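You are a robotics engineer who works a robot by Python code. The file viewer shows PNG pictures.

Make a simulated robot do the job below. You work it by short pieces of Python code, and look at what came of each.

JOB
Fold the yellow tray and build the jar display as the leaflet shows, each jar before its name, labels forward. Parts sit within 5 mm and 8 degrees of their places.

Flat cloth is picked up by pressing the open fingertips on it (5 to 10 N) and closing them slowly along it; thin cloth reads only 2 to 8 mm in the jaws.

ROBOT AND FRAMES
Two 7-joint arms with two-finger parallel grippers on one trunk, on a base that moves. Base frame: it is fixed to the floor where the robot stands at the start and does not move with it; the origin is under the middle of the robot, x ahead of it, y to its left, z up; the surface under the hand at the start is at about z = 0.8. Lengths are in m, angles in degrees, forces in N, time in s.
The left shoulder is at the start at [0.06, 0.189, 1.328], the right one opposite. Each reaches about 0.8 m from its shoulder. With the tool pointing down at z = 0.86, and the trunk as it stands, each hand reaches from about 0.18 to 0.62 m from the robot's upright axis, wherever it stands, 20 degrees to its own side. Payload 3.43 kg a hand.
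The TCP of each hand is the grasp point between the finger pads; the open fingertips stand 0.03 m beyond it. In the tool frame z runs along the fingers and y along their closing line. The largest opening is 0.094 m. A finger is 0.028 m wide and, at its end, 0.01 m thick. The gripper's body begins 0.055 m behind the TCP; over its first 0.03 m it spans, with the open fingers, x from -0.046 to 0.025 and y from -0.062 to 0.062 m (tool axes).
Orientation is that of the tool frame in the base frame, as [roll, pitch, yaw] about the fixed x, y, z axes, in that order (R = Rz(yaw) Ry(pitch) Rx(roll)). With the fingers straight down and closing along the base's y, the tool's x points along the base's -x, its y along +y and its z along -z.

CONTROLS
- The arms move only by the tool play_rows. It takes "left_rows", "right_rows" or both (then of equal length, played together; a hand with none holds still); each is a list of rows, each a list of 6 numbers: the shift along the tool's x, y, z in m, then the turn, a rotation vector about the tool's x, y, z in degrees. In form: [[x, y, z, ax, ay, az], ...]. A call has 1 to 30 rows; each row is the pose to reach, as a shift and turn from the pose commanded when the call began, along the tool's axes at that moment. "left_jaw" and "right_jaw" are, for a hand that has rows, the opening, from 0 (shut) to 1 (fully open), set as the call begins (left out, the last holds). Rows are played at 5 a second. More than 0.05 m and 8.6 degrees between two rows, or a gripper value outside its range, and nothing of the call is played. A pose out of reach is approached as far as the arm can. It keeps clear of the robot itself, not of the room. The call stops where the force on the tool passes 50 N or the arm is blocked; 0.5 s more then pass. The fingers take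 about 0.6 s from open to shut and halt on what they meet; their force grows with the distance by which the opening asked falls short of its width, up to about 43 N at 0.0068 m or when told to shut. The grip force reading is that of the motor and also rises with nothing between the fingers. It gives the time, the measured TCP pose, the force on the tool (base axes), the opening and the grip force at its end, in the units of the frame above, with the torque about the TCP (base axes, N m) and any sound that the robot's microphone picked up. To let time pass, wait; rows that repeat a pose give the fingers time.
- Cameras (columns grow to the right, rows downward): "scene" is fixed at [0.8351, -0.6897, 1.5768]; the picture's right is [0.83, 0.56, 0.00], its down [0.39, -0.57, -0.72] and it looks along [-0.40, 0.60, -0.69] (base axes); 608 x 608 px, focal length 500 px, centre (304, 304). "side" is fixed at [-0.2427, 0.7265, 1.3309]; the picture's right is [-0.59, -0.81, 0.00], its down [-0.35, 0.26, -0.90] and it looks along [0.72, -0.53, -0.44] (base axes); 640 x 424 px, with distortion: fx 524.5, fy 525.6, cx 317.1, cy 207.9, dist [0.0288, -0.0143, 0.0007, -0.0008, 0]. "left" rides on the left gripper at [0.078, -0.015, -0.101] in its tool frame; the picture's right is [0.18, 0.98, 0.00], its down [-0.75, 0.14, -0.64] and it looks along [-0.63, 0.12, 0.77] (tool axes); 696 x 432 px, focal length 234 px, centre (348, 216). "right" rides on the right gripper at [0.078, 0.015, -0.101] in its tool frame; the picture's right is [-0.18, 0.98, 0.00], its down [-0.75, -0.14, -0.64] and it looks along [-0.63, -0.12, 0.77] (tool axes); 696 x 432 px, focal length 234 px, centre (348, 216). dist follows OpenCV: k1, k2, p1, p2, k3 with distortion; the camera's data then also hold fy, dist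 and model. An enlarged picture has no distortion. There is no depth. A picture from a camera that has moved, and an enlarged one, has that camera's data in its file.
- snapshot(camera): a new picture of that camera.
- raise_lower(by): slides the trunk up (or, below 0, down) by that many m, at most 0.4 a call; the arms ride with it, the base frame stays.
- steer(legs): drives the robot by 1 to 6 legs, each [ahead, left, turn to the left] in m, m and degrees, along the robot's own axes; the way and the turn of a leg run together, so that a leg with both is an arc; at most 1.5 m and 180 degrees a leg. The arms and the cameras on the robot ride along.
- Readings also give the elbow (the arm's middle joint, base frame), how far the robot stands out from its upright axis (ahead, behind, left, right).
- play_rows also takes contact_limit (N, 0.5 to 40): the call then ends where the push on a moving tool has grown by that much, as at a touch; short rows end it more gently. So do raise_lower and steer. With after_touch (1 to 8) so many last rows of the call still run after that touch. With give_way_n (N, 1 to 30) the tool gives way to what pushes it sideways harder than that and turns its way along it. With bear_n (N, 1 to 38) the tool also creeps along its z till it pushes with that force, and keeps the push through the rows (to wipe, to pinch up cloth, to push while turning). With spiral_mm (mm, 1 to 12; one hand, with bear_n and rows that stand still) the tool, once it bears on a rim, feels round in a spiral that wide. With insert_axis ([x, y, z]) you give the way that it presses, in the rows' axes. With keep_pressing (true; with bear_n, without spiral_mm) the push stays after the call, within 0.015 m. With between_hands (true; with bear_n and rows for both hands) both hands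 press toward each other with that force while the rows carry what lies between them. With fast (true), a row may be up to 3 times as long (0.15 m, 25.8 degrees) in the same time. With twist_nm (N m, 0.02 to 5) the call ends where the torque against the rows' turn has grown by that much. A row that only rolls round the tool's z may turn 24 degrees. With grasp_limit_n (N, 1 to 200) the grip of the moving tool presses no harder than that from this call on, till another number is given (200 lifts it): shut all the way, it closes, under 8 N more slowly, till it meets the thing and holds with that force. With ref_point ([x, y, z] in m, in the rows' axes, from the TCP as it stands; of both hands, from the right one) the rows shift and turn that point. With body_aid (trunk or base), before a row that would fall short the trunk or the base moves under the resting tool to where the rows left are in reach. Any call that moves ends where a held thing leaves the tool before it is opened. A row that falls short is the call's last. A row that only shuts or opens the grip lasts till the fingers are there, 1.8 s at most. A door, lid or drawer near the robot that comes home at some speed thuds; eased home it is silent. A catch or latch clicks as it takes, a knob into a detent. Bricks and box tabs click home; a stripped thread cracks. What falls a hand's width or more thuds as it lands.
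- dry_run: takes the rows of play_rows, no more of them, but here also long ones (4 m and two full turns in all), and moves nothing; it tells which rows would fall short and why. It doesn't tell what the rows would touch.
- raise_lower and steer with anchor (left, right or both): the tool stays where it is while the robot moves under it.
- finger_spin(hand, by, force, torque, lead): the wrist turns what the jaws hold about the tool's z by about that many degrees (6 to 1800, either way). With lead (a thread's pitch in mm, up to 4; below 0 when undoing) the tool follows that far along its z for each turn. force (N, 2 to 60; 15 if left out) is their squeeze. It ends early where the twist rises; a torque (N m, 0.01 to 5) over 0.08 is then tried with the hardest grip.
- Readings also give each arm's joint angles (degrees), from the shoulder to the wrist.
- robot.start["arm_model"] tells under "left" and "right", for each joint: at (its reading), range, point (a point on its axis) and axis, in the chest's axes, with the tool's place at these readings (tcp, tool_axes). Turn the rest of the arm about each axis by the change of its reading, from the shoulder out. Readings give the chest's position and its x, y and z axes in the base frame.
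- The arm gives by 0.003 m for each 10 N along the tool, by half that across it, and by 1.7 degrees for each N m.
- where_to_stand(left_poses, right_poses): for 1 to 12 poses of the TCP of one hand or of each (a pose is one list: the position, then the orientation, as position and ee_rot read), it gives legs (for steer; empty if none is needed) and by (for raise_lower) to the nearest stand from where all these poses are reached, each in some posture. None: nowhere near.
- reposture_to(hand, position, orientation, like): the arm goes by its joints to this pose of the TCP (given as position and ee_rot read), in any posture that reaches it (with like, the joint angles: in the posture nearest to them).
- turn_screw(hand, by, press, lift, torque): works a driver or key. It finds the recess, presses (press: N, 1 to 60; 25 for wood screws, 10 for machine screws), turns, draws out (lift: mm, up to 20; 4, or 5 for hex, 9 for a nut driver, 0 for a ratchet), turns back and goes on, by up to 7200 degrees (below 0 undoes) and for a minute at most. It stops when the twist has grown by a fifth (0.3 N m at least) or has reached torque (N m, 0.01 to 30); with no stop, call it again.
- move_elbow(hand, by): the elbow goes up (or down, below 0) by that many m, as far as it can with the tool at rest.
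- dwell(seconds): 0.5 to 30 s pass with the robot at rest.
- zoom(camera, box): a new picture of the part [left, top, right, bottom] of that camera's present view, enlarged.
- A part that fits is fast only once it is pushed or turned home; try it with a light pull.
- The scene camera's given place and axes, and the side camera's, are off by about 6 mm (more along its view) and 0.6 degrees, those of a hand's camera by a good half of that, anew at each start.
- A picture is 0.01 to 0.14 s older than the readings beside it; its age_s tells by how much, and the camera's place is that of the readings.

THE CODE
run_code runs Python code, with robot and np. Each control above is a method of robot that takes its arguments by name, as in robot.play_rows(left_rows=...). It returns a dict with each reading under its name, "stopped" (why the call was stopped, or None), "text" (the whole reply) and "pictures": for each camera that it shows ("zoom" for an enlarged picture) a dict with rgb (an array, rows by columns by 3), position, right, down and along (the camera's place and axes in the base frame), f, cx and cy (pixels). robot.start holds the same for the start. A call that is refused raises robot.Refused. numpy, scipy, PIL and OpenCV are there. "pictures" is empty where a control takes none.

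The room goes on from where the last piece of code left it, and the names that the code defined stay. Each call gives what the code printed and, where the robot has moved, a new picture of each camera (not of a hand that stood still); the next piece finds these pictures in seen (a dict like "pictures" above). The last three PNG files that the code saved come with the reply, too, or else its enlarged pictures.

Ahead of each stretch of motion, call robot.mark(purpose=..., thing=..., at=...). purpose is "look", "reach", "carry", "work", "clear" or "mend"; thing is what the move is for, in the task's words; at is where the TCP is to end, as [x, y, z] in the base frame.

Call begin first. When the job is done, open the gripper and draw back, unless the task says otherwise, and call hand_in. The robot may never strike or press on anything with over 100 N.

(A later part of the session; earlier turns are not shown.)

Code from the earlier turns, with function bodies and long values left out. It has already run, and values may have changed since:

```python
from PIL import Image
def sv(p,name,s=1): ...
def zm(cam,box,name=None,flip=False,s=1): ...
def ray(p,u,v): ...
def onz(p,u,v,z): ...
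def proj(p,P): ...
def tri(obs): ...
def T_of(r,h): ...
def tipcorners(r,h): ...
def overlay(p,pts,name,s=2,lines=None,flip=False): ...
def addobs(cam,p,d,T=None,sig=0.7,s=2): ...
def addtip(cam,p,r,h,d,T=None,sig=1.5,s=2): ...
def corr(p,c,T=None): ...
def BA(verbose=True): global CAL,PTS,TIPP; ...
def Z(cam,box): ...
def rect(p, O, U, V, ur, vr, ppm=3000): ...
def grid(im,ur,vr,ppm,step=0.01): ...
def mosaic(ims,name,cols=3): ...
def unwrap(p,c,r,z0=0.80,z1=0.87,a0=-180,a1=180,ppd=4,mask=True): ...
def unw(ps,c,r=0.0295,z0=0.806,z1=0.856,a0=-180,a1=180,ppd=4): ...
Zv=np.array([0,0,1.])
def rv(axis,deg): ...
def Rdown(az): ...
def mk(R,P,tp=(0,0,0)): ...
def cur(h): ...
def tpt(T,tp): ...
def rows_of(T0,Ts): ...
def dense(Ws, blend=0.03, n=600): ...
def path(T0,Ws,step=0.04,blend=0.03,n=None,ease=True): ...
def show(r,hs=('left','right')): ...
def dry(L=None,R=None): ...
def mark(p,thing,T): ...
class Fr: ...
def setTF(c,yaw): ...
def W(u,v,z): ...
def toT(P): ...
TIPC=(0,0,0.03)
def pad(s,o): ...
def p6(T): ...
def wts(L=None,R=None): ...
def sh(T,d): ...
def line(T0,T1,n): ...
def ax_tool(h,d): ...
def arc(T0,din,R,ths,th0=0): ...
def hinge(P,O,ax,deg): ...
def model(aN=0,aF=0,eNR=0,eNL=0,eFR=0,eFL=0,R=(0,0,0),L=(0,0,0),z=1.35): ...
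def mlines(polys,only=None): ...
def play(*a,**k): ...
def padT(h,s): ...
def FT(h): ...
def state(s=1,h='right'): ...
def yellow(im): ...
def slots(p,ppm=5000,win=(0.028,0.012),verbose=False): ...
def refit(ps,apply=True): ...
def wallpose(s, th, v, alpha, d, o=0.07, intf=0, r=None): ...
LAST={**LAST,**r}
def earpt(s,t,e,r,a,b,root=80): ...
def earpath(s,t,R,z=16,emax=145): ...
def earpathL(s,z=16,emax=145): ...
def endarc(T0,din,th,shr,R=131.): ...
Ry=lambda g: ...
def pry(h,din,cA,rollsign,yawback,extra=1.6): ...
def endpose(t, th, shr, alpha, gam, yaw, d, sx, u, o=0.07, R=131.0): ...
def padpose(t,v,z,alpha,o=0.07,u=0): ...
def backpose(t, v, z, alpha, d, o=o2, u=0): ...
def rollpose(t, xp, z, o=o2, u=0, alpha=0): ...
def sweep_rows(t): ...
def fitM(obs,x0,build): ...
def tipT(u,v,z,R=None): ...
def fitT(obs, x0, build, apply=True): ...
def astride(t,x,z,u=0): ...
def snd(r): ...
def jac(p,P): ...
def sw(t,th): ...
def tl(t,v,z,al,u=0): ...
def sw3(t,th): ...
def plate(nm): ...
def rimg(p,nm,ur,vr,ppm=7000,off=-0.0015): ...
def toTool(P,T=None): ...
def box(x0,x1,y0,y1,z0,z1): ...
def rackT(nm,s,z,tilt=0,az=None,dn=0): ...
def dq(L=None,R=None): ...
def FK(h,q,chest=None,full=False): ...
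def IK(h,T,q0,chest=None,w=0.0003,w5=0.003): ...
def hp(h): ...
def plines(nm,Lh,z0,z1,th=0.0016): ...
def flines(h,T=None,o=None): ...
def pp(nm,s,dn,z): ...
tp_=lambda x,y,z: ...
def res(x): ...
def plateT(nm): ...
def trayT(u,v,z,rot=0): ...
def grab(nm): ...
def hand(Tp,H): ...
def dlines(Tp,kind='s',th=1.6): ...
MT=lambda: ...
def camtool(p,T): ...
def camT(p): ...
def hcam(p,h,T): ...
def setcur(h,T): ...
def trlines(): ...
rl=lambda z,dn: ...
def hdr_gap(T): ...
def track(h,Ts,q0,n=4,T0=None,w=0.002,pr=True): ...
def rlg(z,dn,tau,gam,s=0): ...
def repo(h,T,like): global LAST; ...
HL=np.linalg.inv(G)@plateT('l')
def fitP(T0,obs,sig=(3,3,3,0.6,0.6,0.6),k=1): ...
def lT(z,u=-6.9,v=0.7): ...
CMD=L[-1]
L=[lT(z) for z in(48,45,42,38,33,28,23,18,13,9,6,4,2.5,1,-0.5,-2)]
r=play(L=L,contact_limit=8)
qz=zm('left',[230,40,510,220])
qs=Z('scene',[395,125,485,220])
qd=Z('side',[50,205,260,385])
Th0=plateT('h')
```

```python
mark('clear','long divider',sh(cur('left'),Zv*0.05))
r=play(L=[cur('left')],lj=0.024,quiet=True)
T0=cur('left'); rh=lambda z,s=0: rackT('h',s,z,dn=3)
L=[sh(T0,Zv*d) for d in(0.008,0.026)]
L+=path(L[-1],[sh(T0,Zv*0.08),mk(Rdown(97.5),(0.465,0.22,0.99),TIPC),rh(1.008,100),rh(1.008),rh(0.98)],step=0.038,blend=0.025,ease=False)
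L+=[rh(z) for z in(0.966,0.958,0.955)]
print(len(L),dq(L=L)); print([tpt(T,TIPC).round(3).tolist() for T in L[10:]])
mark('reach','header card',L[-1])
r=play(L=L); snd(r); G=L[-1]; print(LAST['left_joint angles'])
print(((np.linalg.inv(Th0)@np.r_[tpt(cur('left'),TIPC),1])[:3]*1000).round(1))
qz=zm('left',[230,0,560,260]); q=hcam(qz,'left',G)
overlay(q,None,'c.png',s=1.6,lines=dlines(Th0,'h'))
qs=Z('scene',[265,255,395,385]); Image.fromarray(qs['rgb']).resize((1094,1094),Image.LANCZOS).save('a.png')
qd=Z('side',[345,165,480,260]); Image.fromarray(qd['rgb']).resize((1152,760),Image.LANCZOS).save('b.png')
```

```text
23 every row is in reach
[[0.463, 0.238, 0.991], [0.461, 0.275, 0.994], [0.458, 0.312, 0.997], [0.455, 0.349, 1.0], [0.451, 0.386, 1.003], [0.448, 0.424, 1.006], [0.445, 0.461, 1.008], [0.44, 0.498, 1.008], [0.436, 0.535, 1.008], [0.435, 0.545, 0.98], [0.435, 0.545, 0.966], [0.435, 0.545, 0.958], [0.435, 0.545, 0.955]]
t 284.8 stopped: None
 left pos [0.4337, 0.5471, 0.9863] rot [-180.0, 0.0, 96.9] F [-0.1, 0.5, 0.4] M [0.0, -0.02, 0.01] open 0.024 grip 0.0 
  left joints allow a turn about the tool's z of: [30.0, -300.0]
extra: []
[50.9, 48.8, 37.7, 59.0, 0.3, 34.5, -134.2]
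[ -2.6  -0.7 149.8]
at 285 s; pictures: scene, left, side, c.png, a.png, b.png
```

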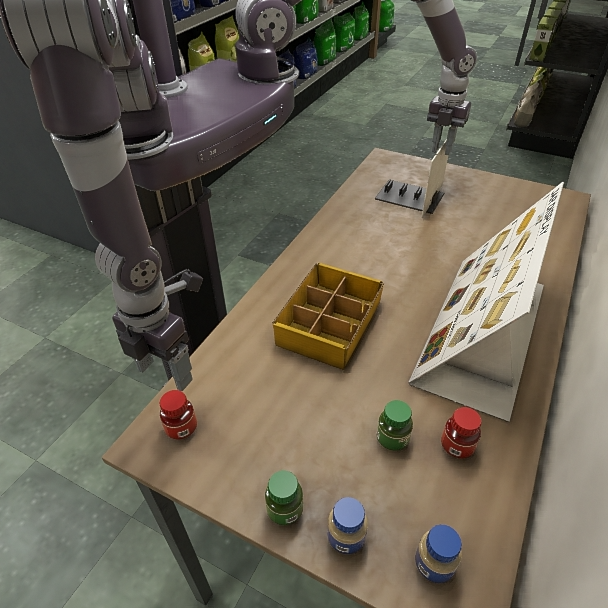

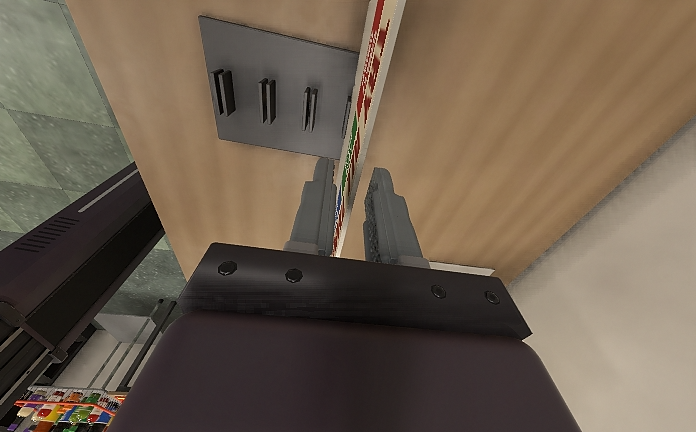

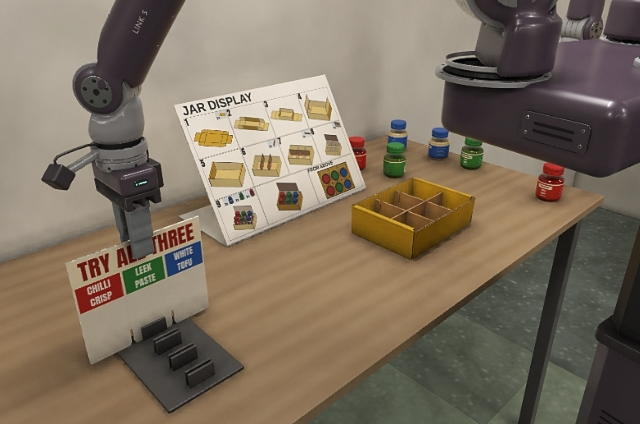

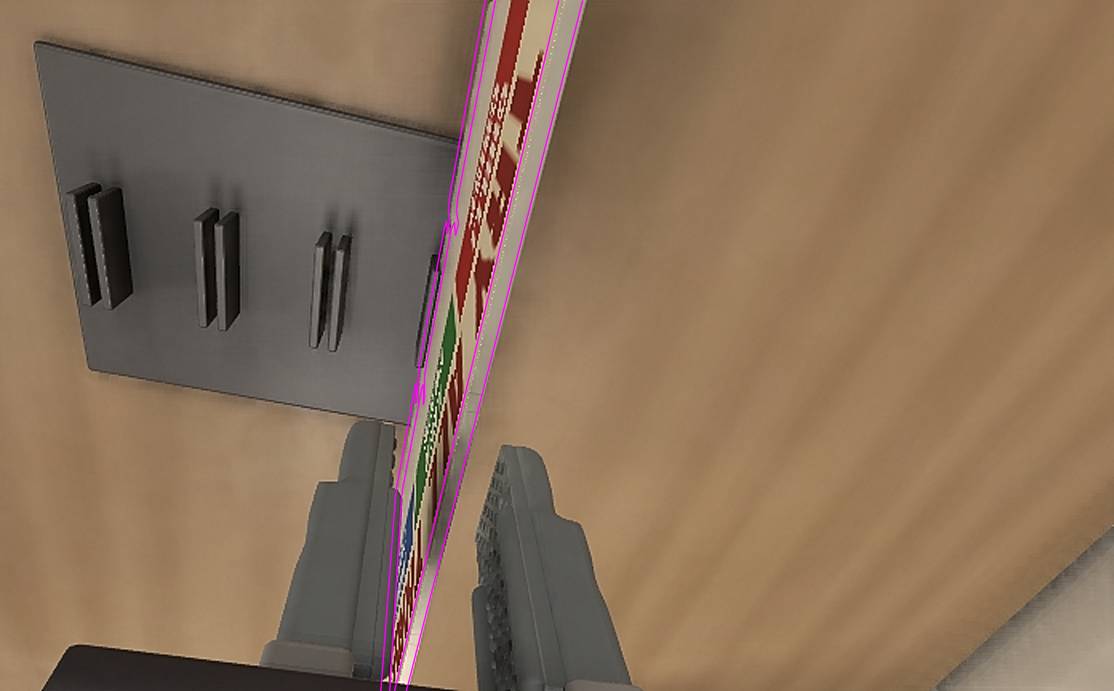

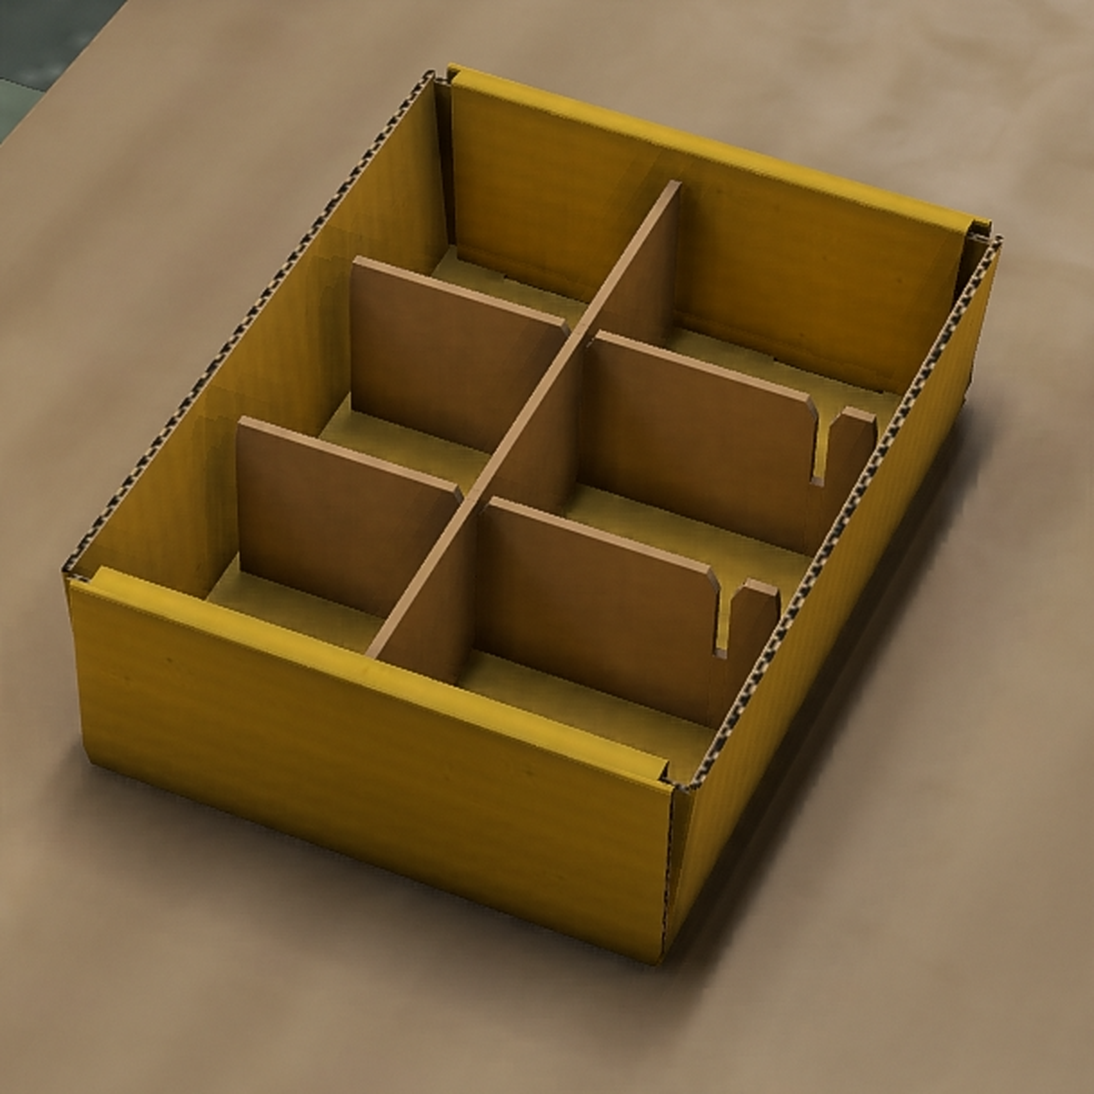

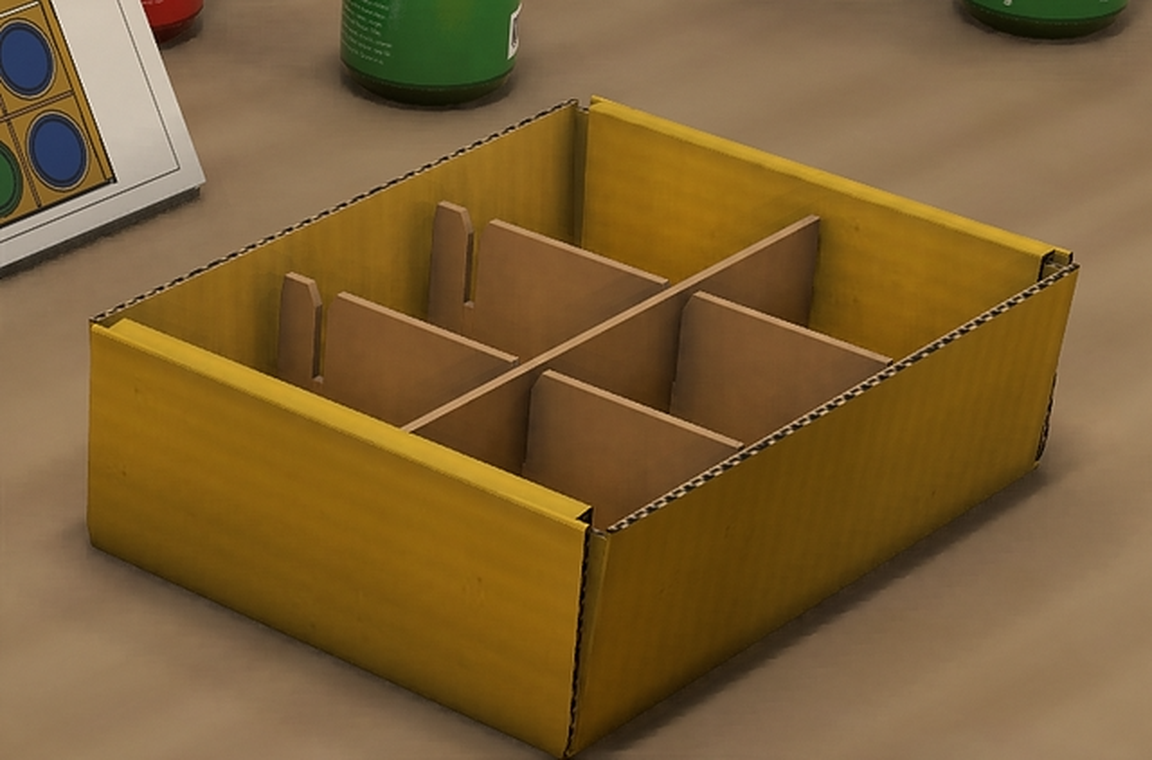

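```python
sg=(3,3,0.2,0.3,0.1,1)
D1=fitP(trayT(1.2,-32.7,2.7),[(qs,(59.4,-1.6,26.2),(720,656)),(qs,(-72.4,-1.6,53.7),(239,423)),(qd,(59.4,1.6,26.2),(468,307)),(qd,(72.4,1.6,53.7),(437,204)),(qd,(-13.2,1.6,53.7),(697,297))],sig=sg,k=1.8)
D2=fitP(trayT(0.8,34.3,2.7),[(qs,(59.4,-1.6,26.2),(817,485)),(qs,(-72.4,-1.6,53.7),(353,263)),(qd,(59.4,1.6,26.2),(316,382)),(qd,(72.4,1.6,53.7),(284,276)),(qd,(-13.2,1.6,53.7),(543,375))],sig=sg,k=1.8)
for D in(D1,D2): print(toT(tpt(D,(-0.0079,0,0.05))),toT(tpt(D,(0.0594,0,0.05))))
setcur('left',G)
r=play(L=[G],lj=0.0,grasp_limit_n=30); snd(r)
HH=np.linalg.inv(G)@Th0; print(HH.round(4))
sl=[toT(tpt(D,(0.0594,0,0.05))) for D in(D1,D2)]; um=(sl[0][0]+sl[1][0])/2; vm=(sl[0][1]+sl[1][1])/2*0.7; ya=np.degrees(np.arctan2(sl[0][0]-sl[1][0],67)); print(um,vm,ya)
def hT(z,du=0,dv=0): return hand(trayT(um+du,vm+dv,z,-90+ya),HH)
setcur('left',G)
L=[sh(G,Zv*d) for d in(0.004,0.014,0.03)]
L+=path(L[-1],[sh(G,Zv*0.07),hT(100,0,250),hT(96),hT(73)],step=0.036,blend=0.025)
print(len(L),dq(L=L+[hT(2.7)]))
```

```text
[ 0.35 -0.01 -0.03  0.07 -0.03  0.48] [  1.5 -32.7   2.7] [-2.  1. -2. -0. -0. -0. -0.  0. -4. -1.]
[ 0.77 -0.08 -0.04  0.03 -0.    0.31] [ 1.6 34.2  2.7] [-1.  0. -1. -0.  0. -0. -0. -0. -1. -0.]
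[ -6.4 -32.8  52.7] [ 60.9 -32.3  52.7]
[-6.3 34.2 52.7] [61.  34.5 52.7]
t 286.0 stopped: None
 left pos [0.4342, 0.5469, 0.9865] rot [-180.0, 0.1, 96.9] F [0.6, -0.2, -0.8] M [-0.02, -0.13, -0.01] open 0.0016 grip 41.2 
  left joints allow a turn about the tool's z of: [30.0, -300.0]
extra: []
[[-1.      0.      0.     -0.    ]
 [ 0.      1.      0.     -0.    ]
 [ 0.      0.     -1.      0.1785]
 [ 0.      0.      0.      1.    ]]
60.95 0.7700000000000009 -0.08551602532510773
23 every row is in reach
at 286 s; pictures: scene, left, side
```

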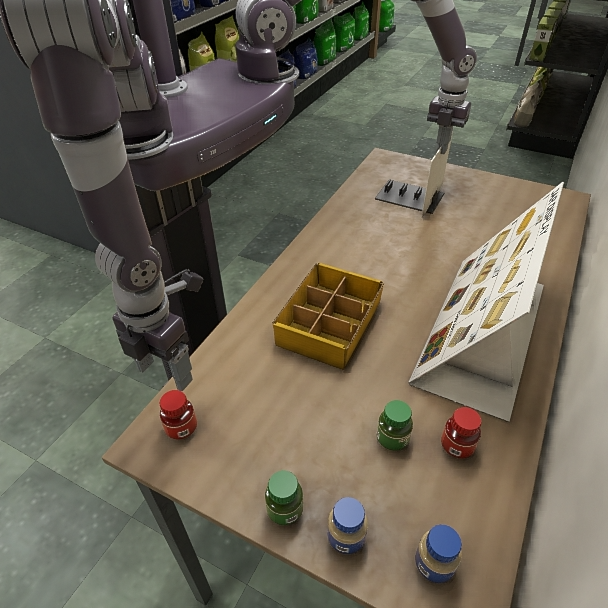

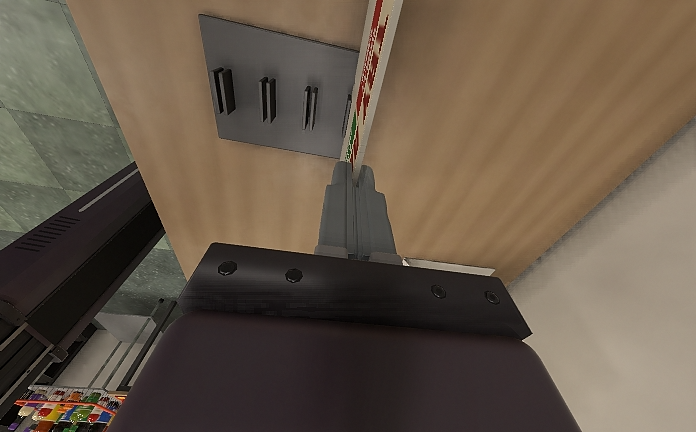

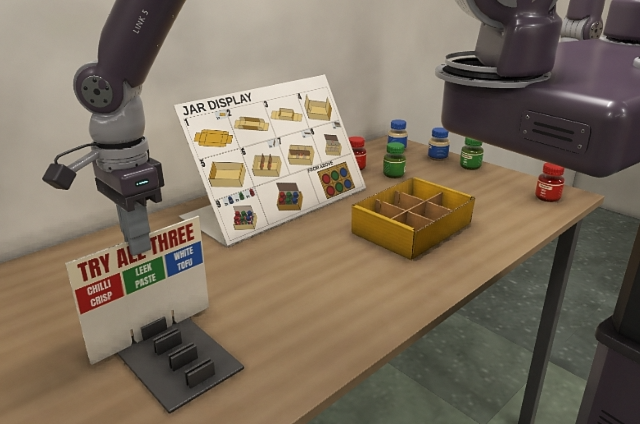

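```python
mark('carry','header card',hT(2.7))
r=play(L=L); snd(r); CMD=L[-1]; print(LAST['left_joint angles'])
print(toT((cur('left')@HH)[:3,3]))
qs=Z('scene',[285,225,415,355]); overlay(qs,None,'a.png',s=1.8,lines=dlines(CMD@HH,'h'))
qd=Z('side',[330,115,480,235]); overlay(qd,None,'b.png',s=1.8,lines=dlines(CMD@HH,'h'))
qz=zm('left',[230,0,520,200]); q=hcam(qz,'left',CMD)
overlay(q,None,'c.png',s=1.8,lines=dlines(CMD@HH,'h')+dlines(D1)+dlines(D2))
```

```text
t 291.5 stopped: None
 left pos [0.5047, -0.0206, 1.053] rot [179.9, 0.2, 98.0] F [-0.8, -0.1, -0.4] M [0.0, 0.01, 0.02] open 0.0018 grip 26.8 
  left joints allow a turn about the tool's z of: [120.0, -220.0]
extra: []
[-29.6, 29.6, 43.0, 74.0, 0.3, 33.0, -52.5]
[59.4  3.3 74.5]
at 292 s; pictures: scene, left, side, a.png, b.png, c.png
```

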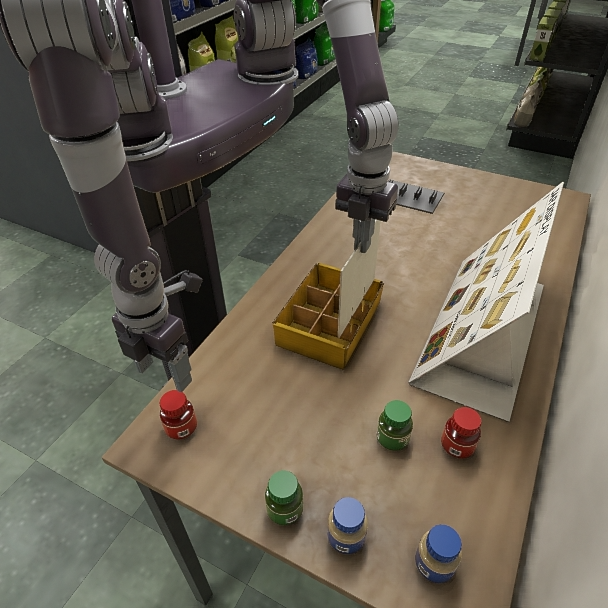

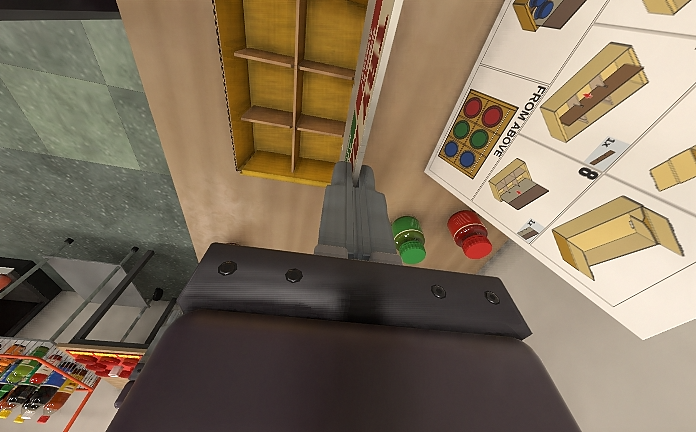

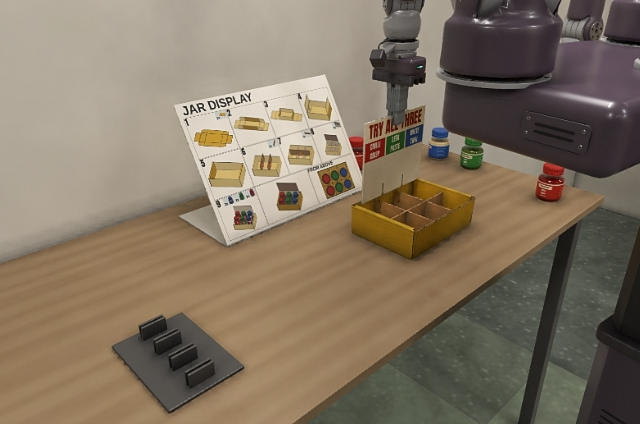

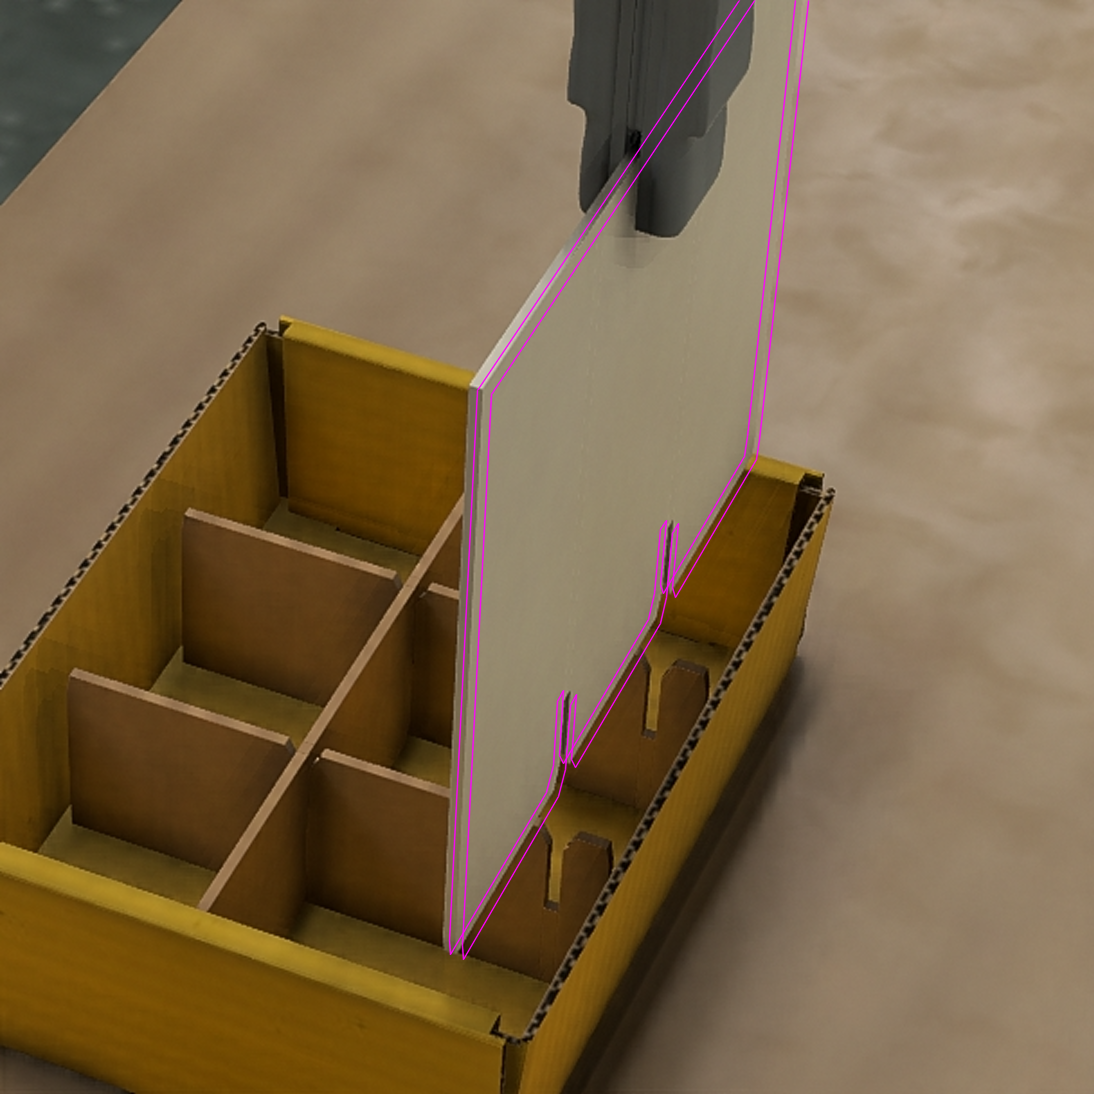

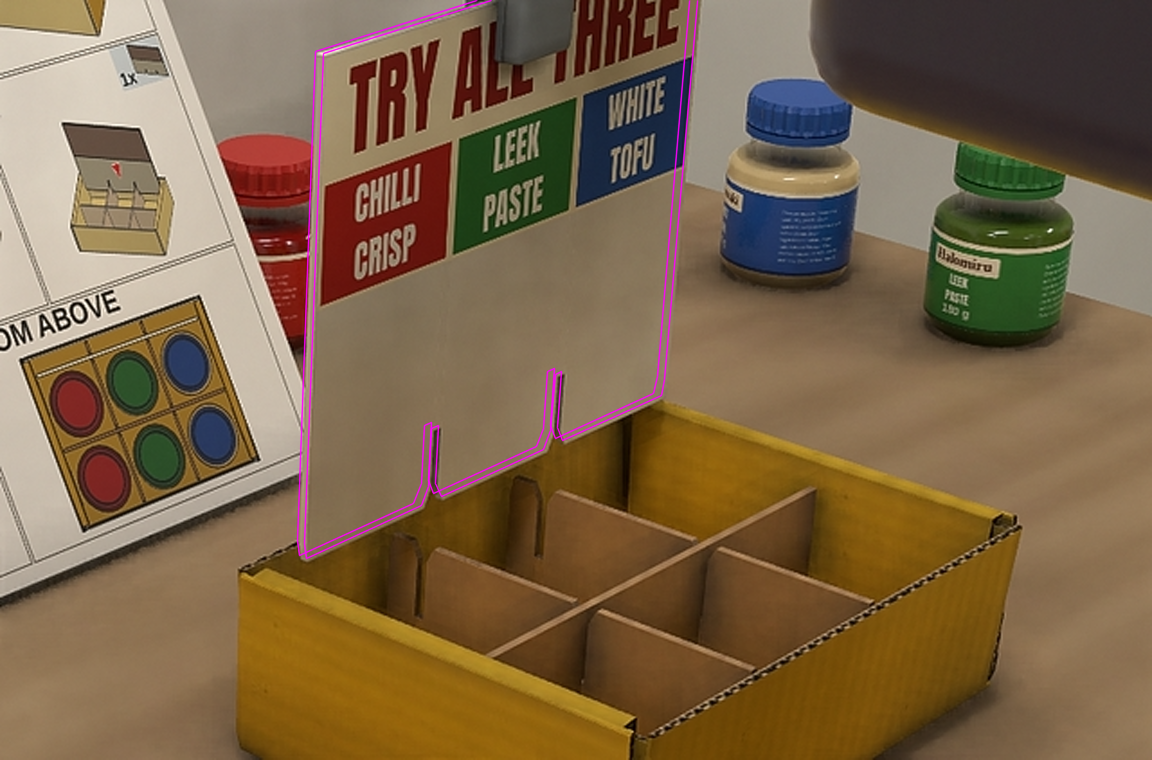

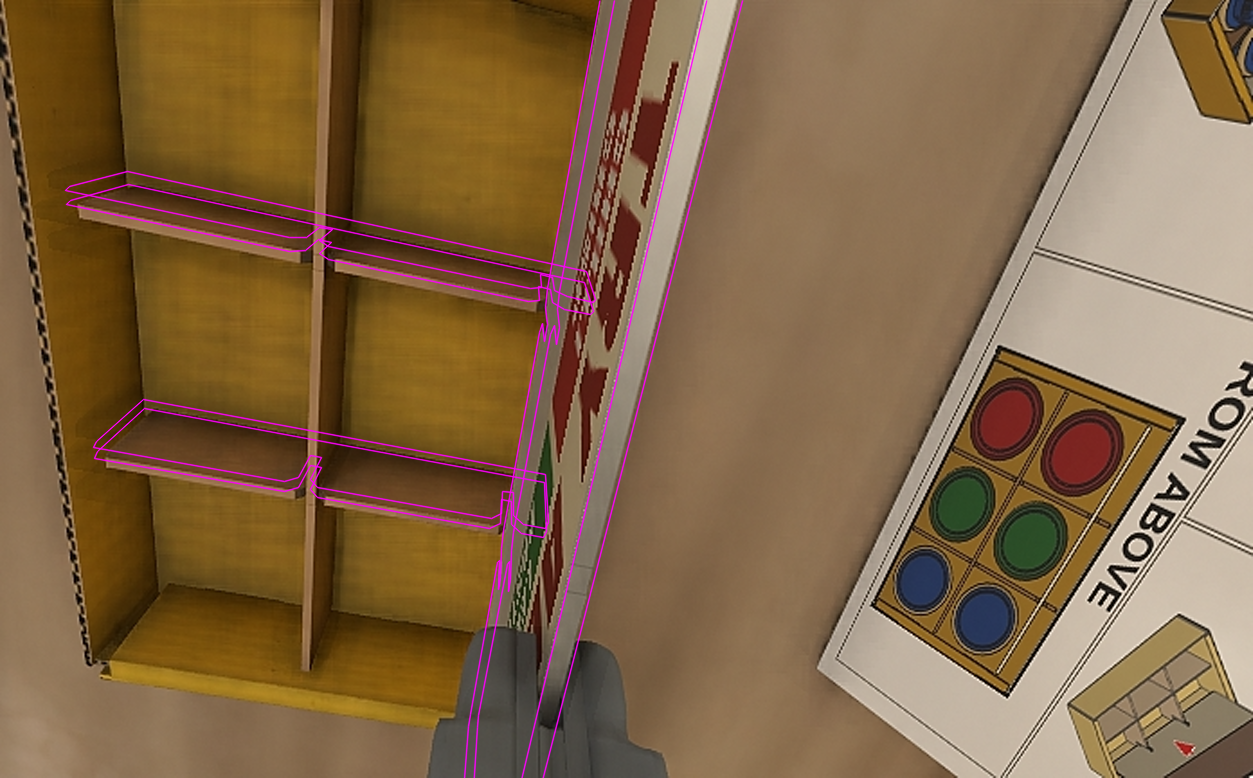

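```python
print(np.round(CMD,4)); print(np.round(cur('left'),4))
```

```text
[[-0.1421  0.9899  0.      0.507 ]
 [ 0.9899  0.1421  0.     -0.0235]
 [ 0.      0.     -1.      1.0515]
 [ 0.      0.      0.      1.    ]]
[[-0.1392  0.9903  0.0022  0.5047]
 [ 0.9903  0.1392 -0.0032 -0.0206]
 [-0.0035  0.0017 -1.      1.053 ]
 [ 0.      0.      0.      1.    ]]
at 292 s; pictures: none, as the robot has not moved
```

```python
setcur('left',CMD)
mark('carry','header card',hT(0))
r=play(L=[hT(z,0.3,0) for z in (69,64,60,57,55)],contact_limit=4)
CMD=hT(55,0.3,0)
print(r['stopped'],snd(r))
Tp=trayT(um+0.3,vm,55,-90+ya)
p1=Z('scene',[265,235,415,385]); p2=Z('side',[345,130,500,260])
overlay(p1,None,'a.png',2,dlines(Tp,'h')); overlay(p2,None,'b.png',2,dlines(Tp,'h'))
```

```text
t 292.8 stopped: None
 left pos [0.506, -0.021, 1.0348] rot [179.9, 0.2, 98.1] F [-0.1, -0.5, -0.3] M [-0.03, -0.01, 0.0] open 0.0018 grip 26.4 
  left joints allow a turn about the tool's z of: [120.0, -220.0]
extra: []
None None
at 293 s; pictures: scene, left, side, a.png, b.png
```

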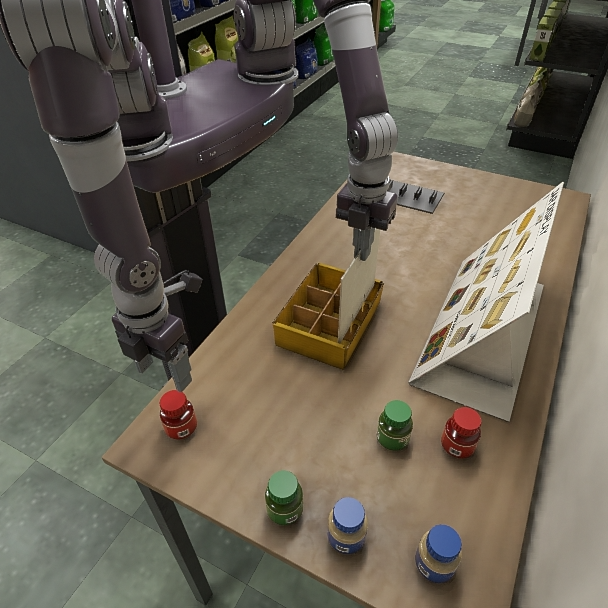

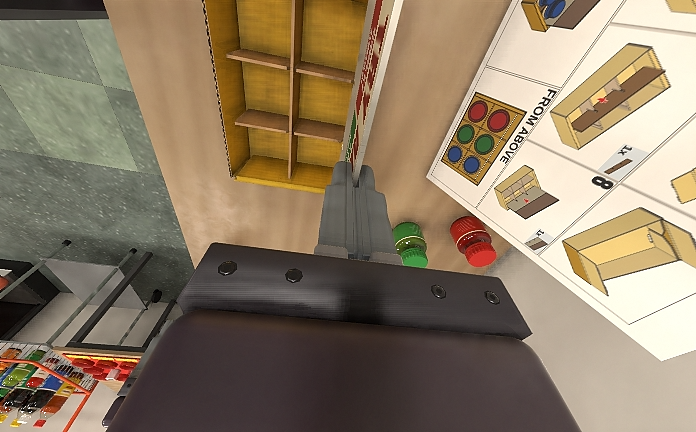

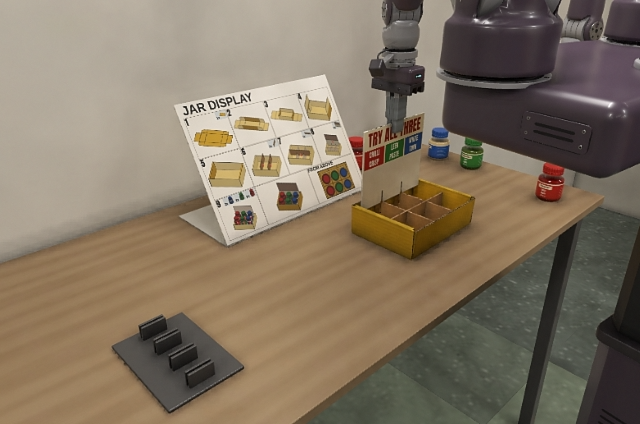

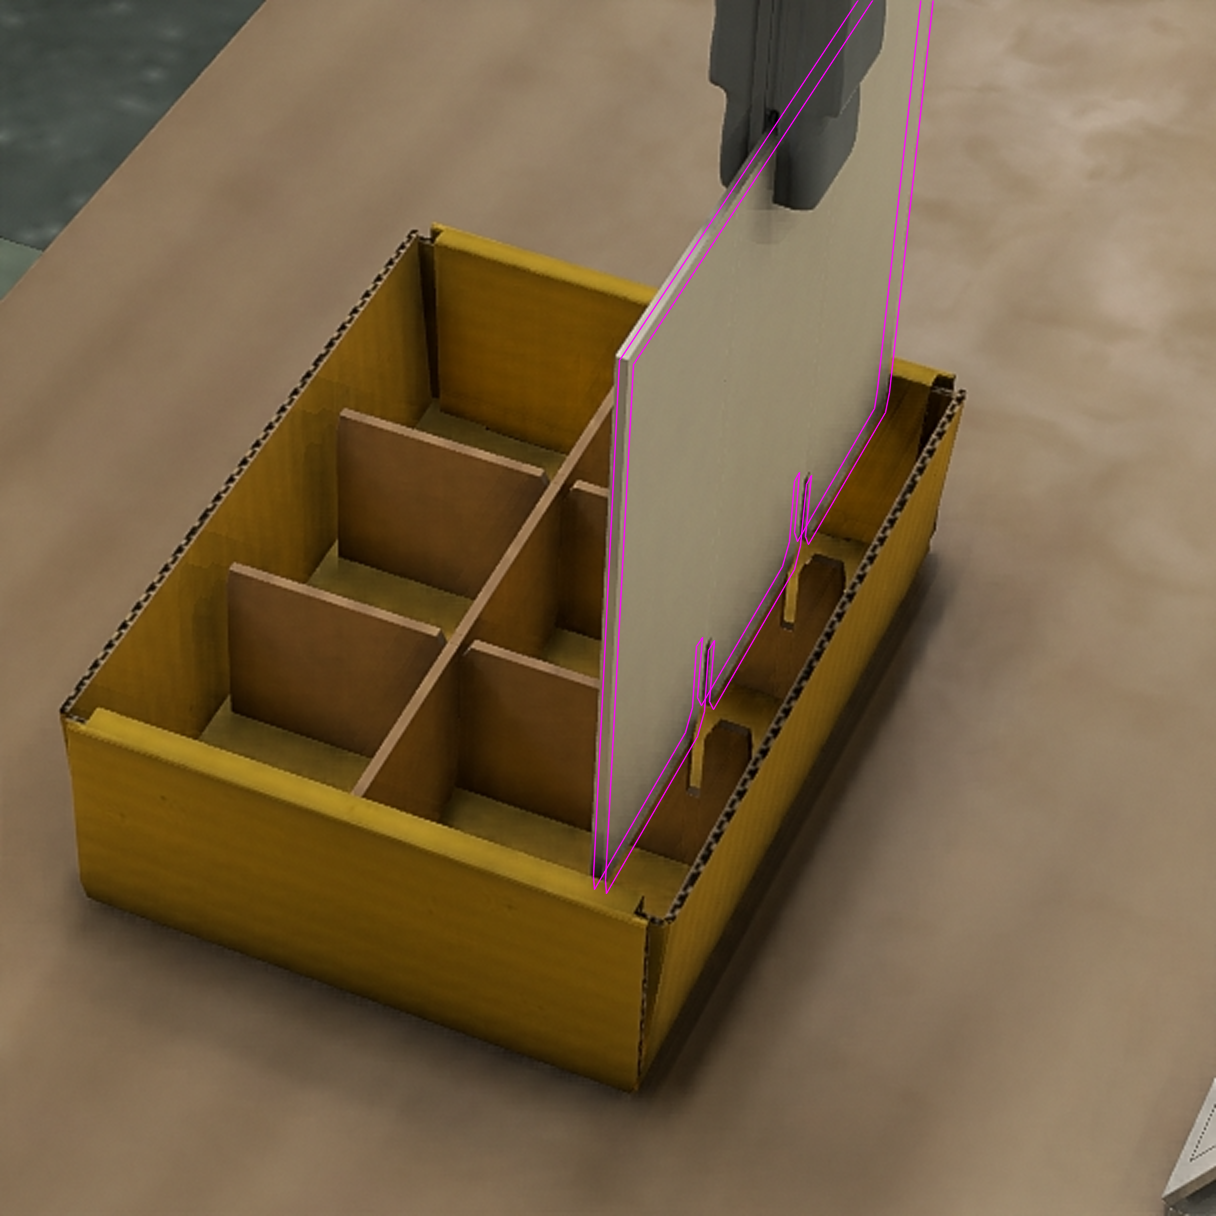

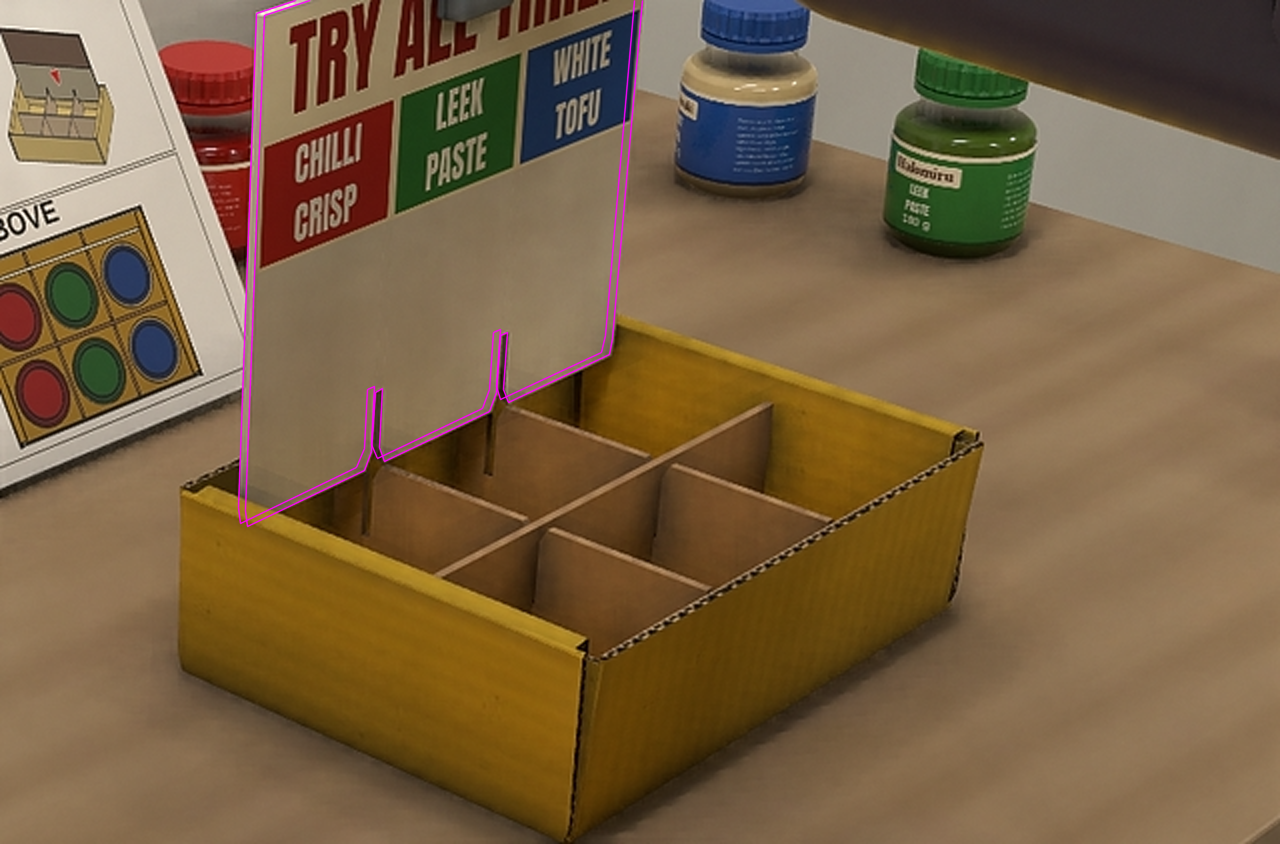

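```python
setcur('left',CMD)
mark('work','header card',hT(0))
zs=[52,49,46,42,38,33,28,24,20,15,10,6,3,1,-1,-2]
r=play(L=[hT(z,0.3,0) for z in zs],contact_limit=8)
print(r['stopped'],snd(r))
Tp=cur('left')@HH; print(toT(Tp[:3,3]))
Tp=trayT(um+0.3,vm,2.7,-90+ya)
p1=Z('scene',[265,235,415,385]); p2=Z('side',[345,130,500,260])
overlay(p1,None,'a.png',2,dlines(Tp,'h')); overlay(p2,None,'b.png',2,dlines(Tp,'h'))
```

```text
t 296.6 stopped: stopped in row 16 (left hand): the force on the tool changed by as much as was asked; the commanded pose now lies on the row's line, as far along as the tool got
 left pos [0.5066, -0.0225, 0.9841] rot [179.9, 0.2, 98.0] F [0.3, -1.1, 0.9] M [0.01, -0.06, -0.05] open 0.0018 grip 26.2 
  left joints allow a turn about the tool's z of: [120.0, -220.0] | stopped in row 16 (left hand): the force on the tool changed by as much as was asked; the commanded pose now lies on the row's line, as far along as the tool got
extra: ["stopped in row 16 (left hand): the force on the tool changed by as much as was asked; the commanded pose now lies on the row's line, as far along as the tool got"]
stopped in row 16 (left hand): the force on the tool changed by as much as was asked; the commanded pose now lies on the row's line, as far along as the tool got None
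[61.   1.2  5.6]
at 297 s; pictures: scene, left, side, a.png, b.png
```

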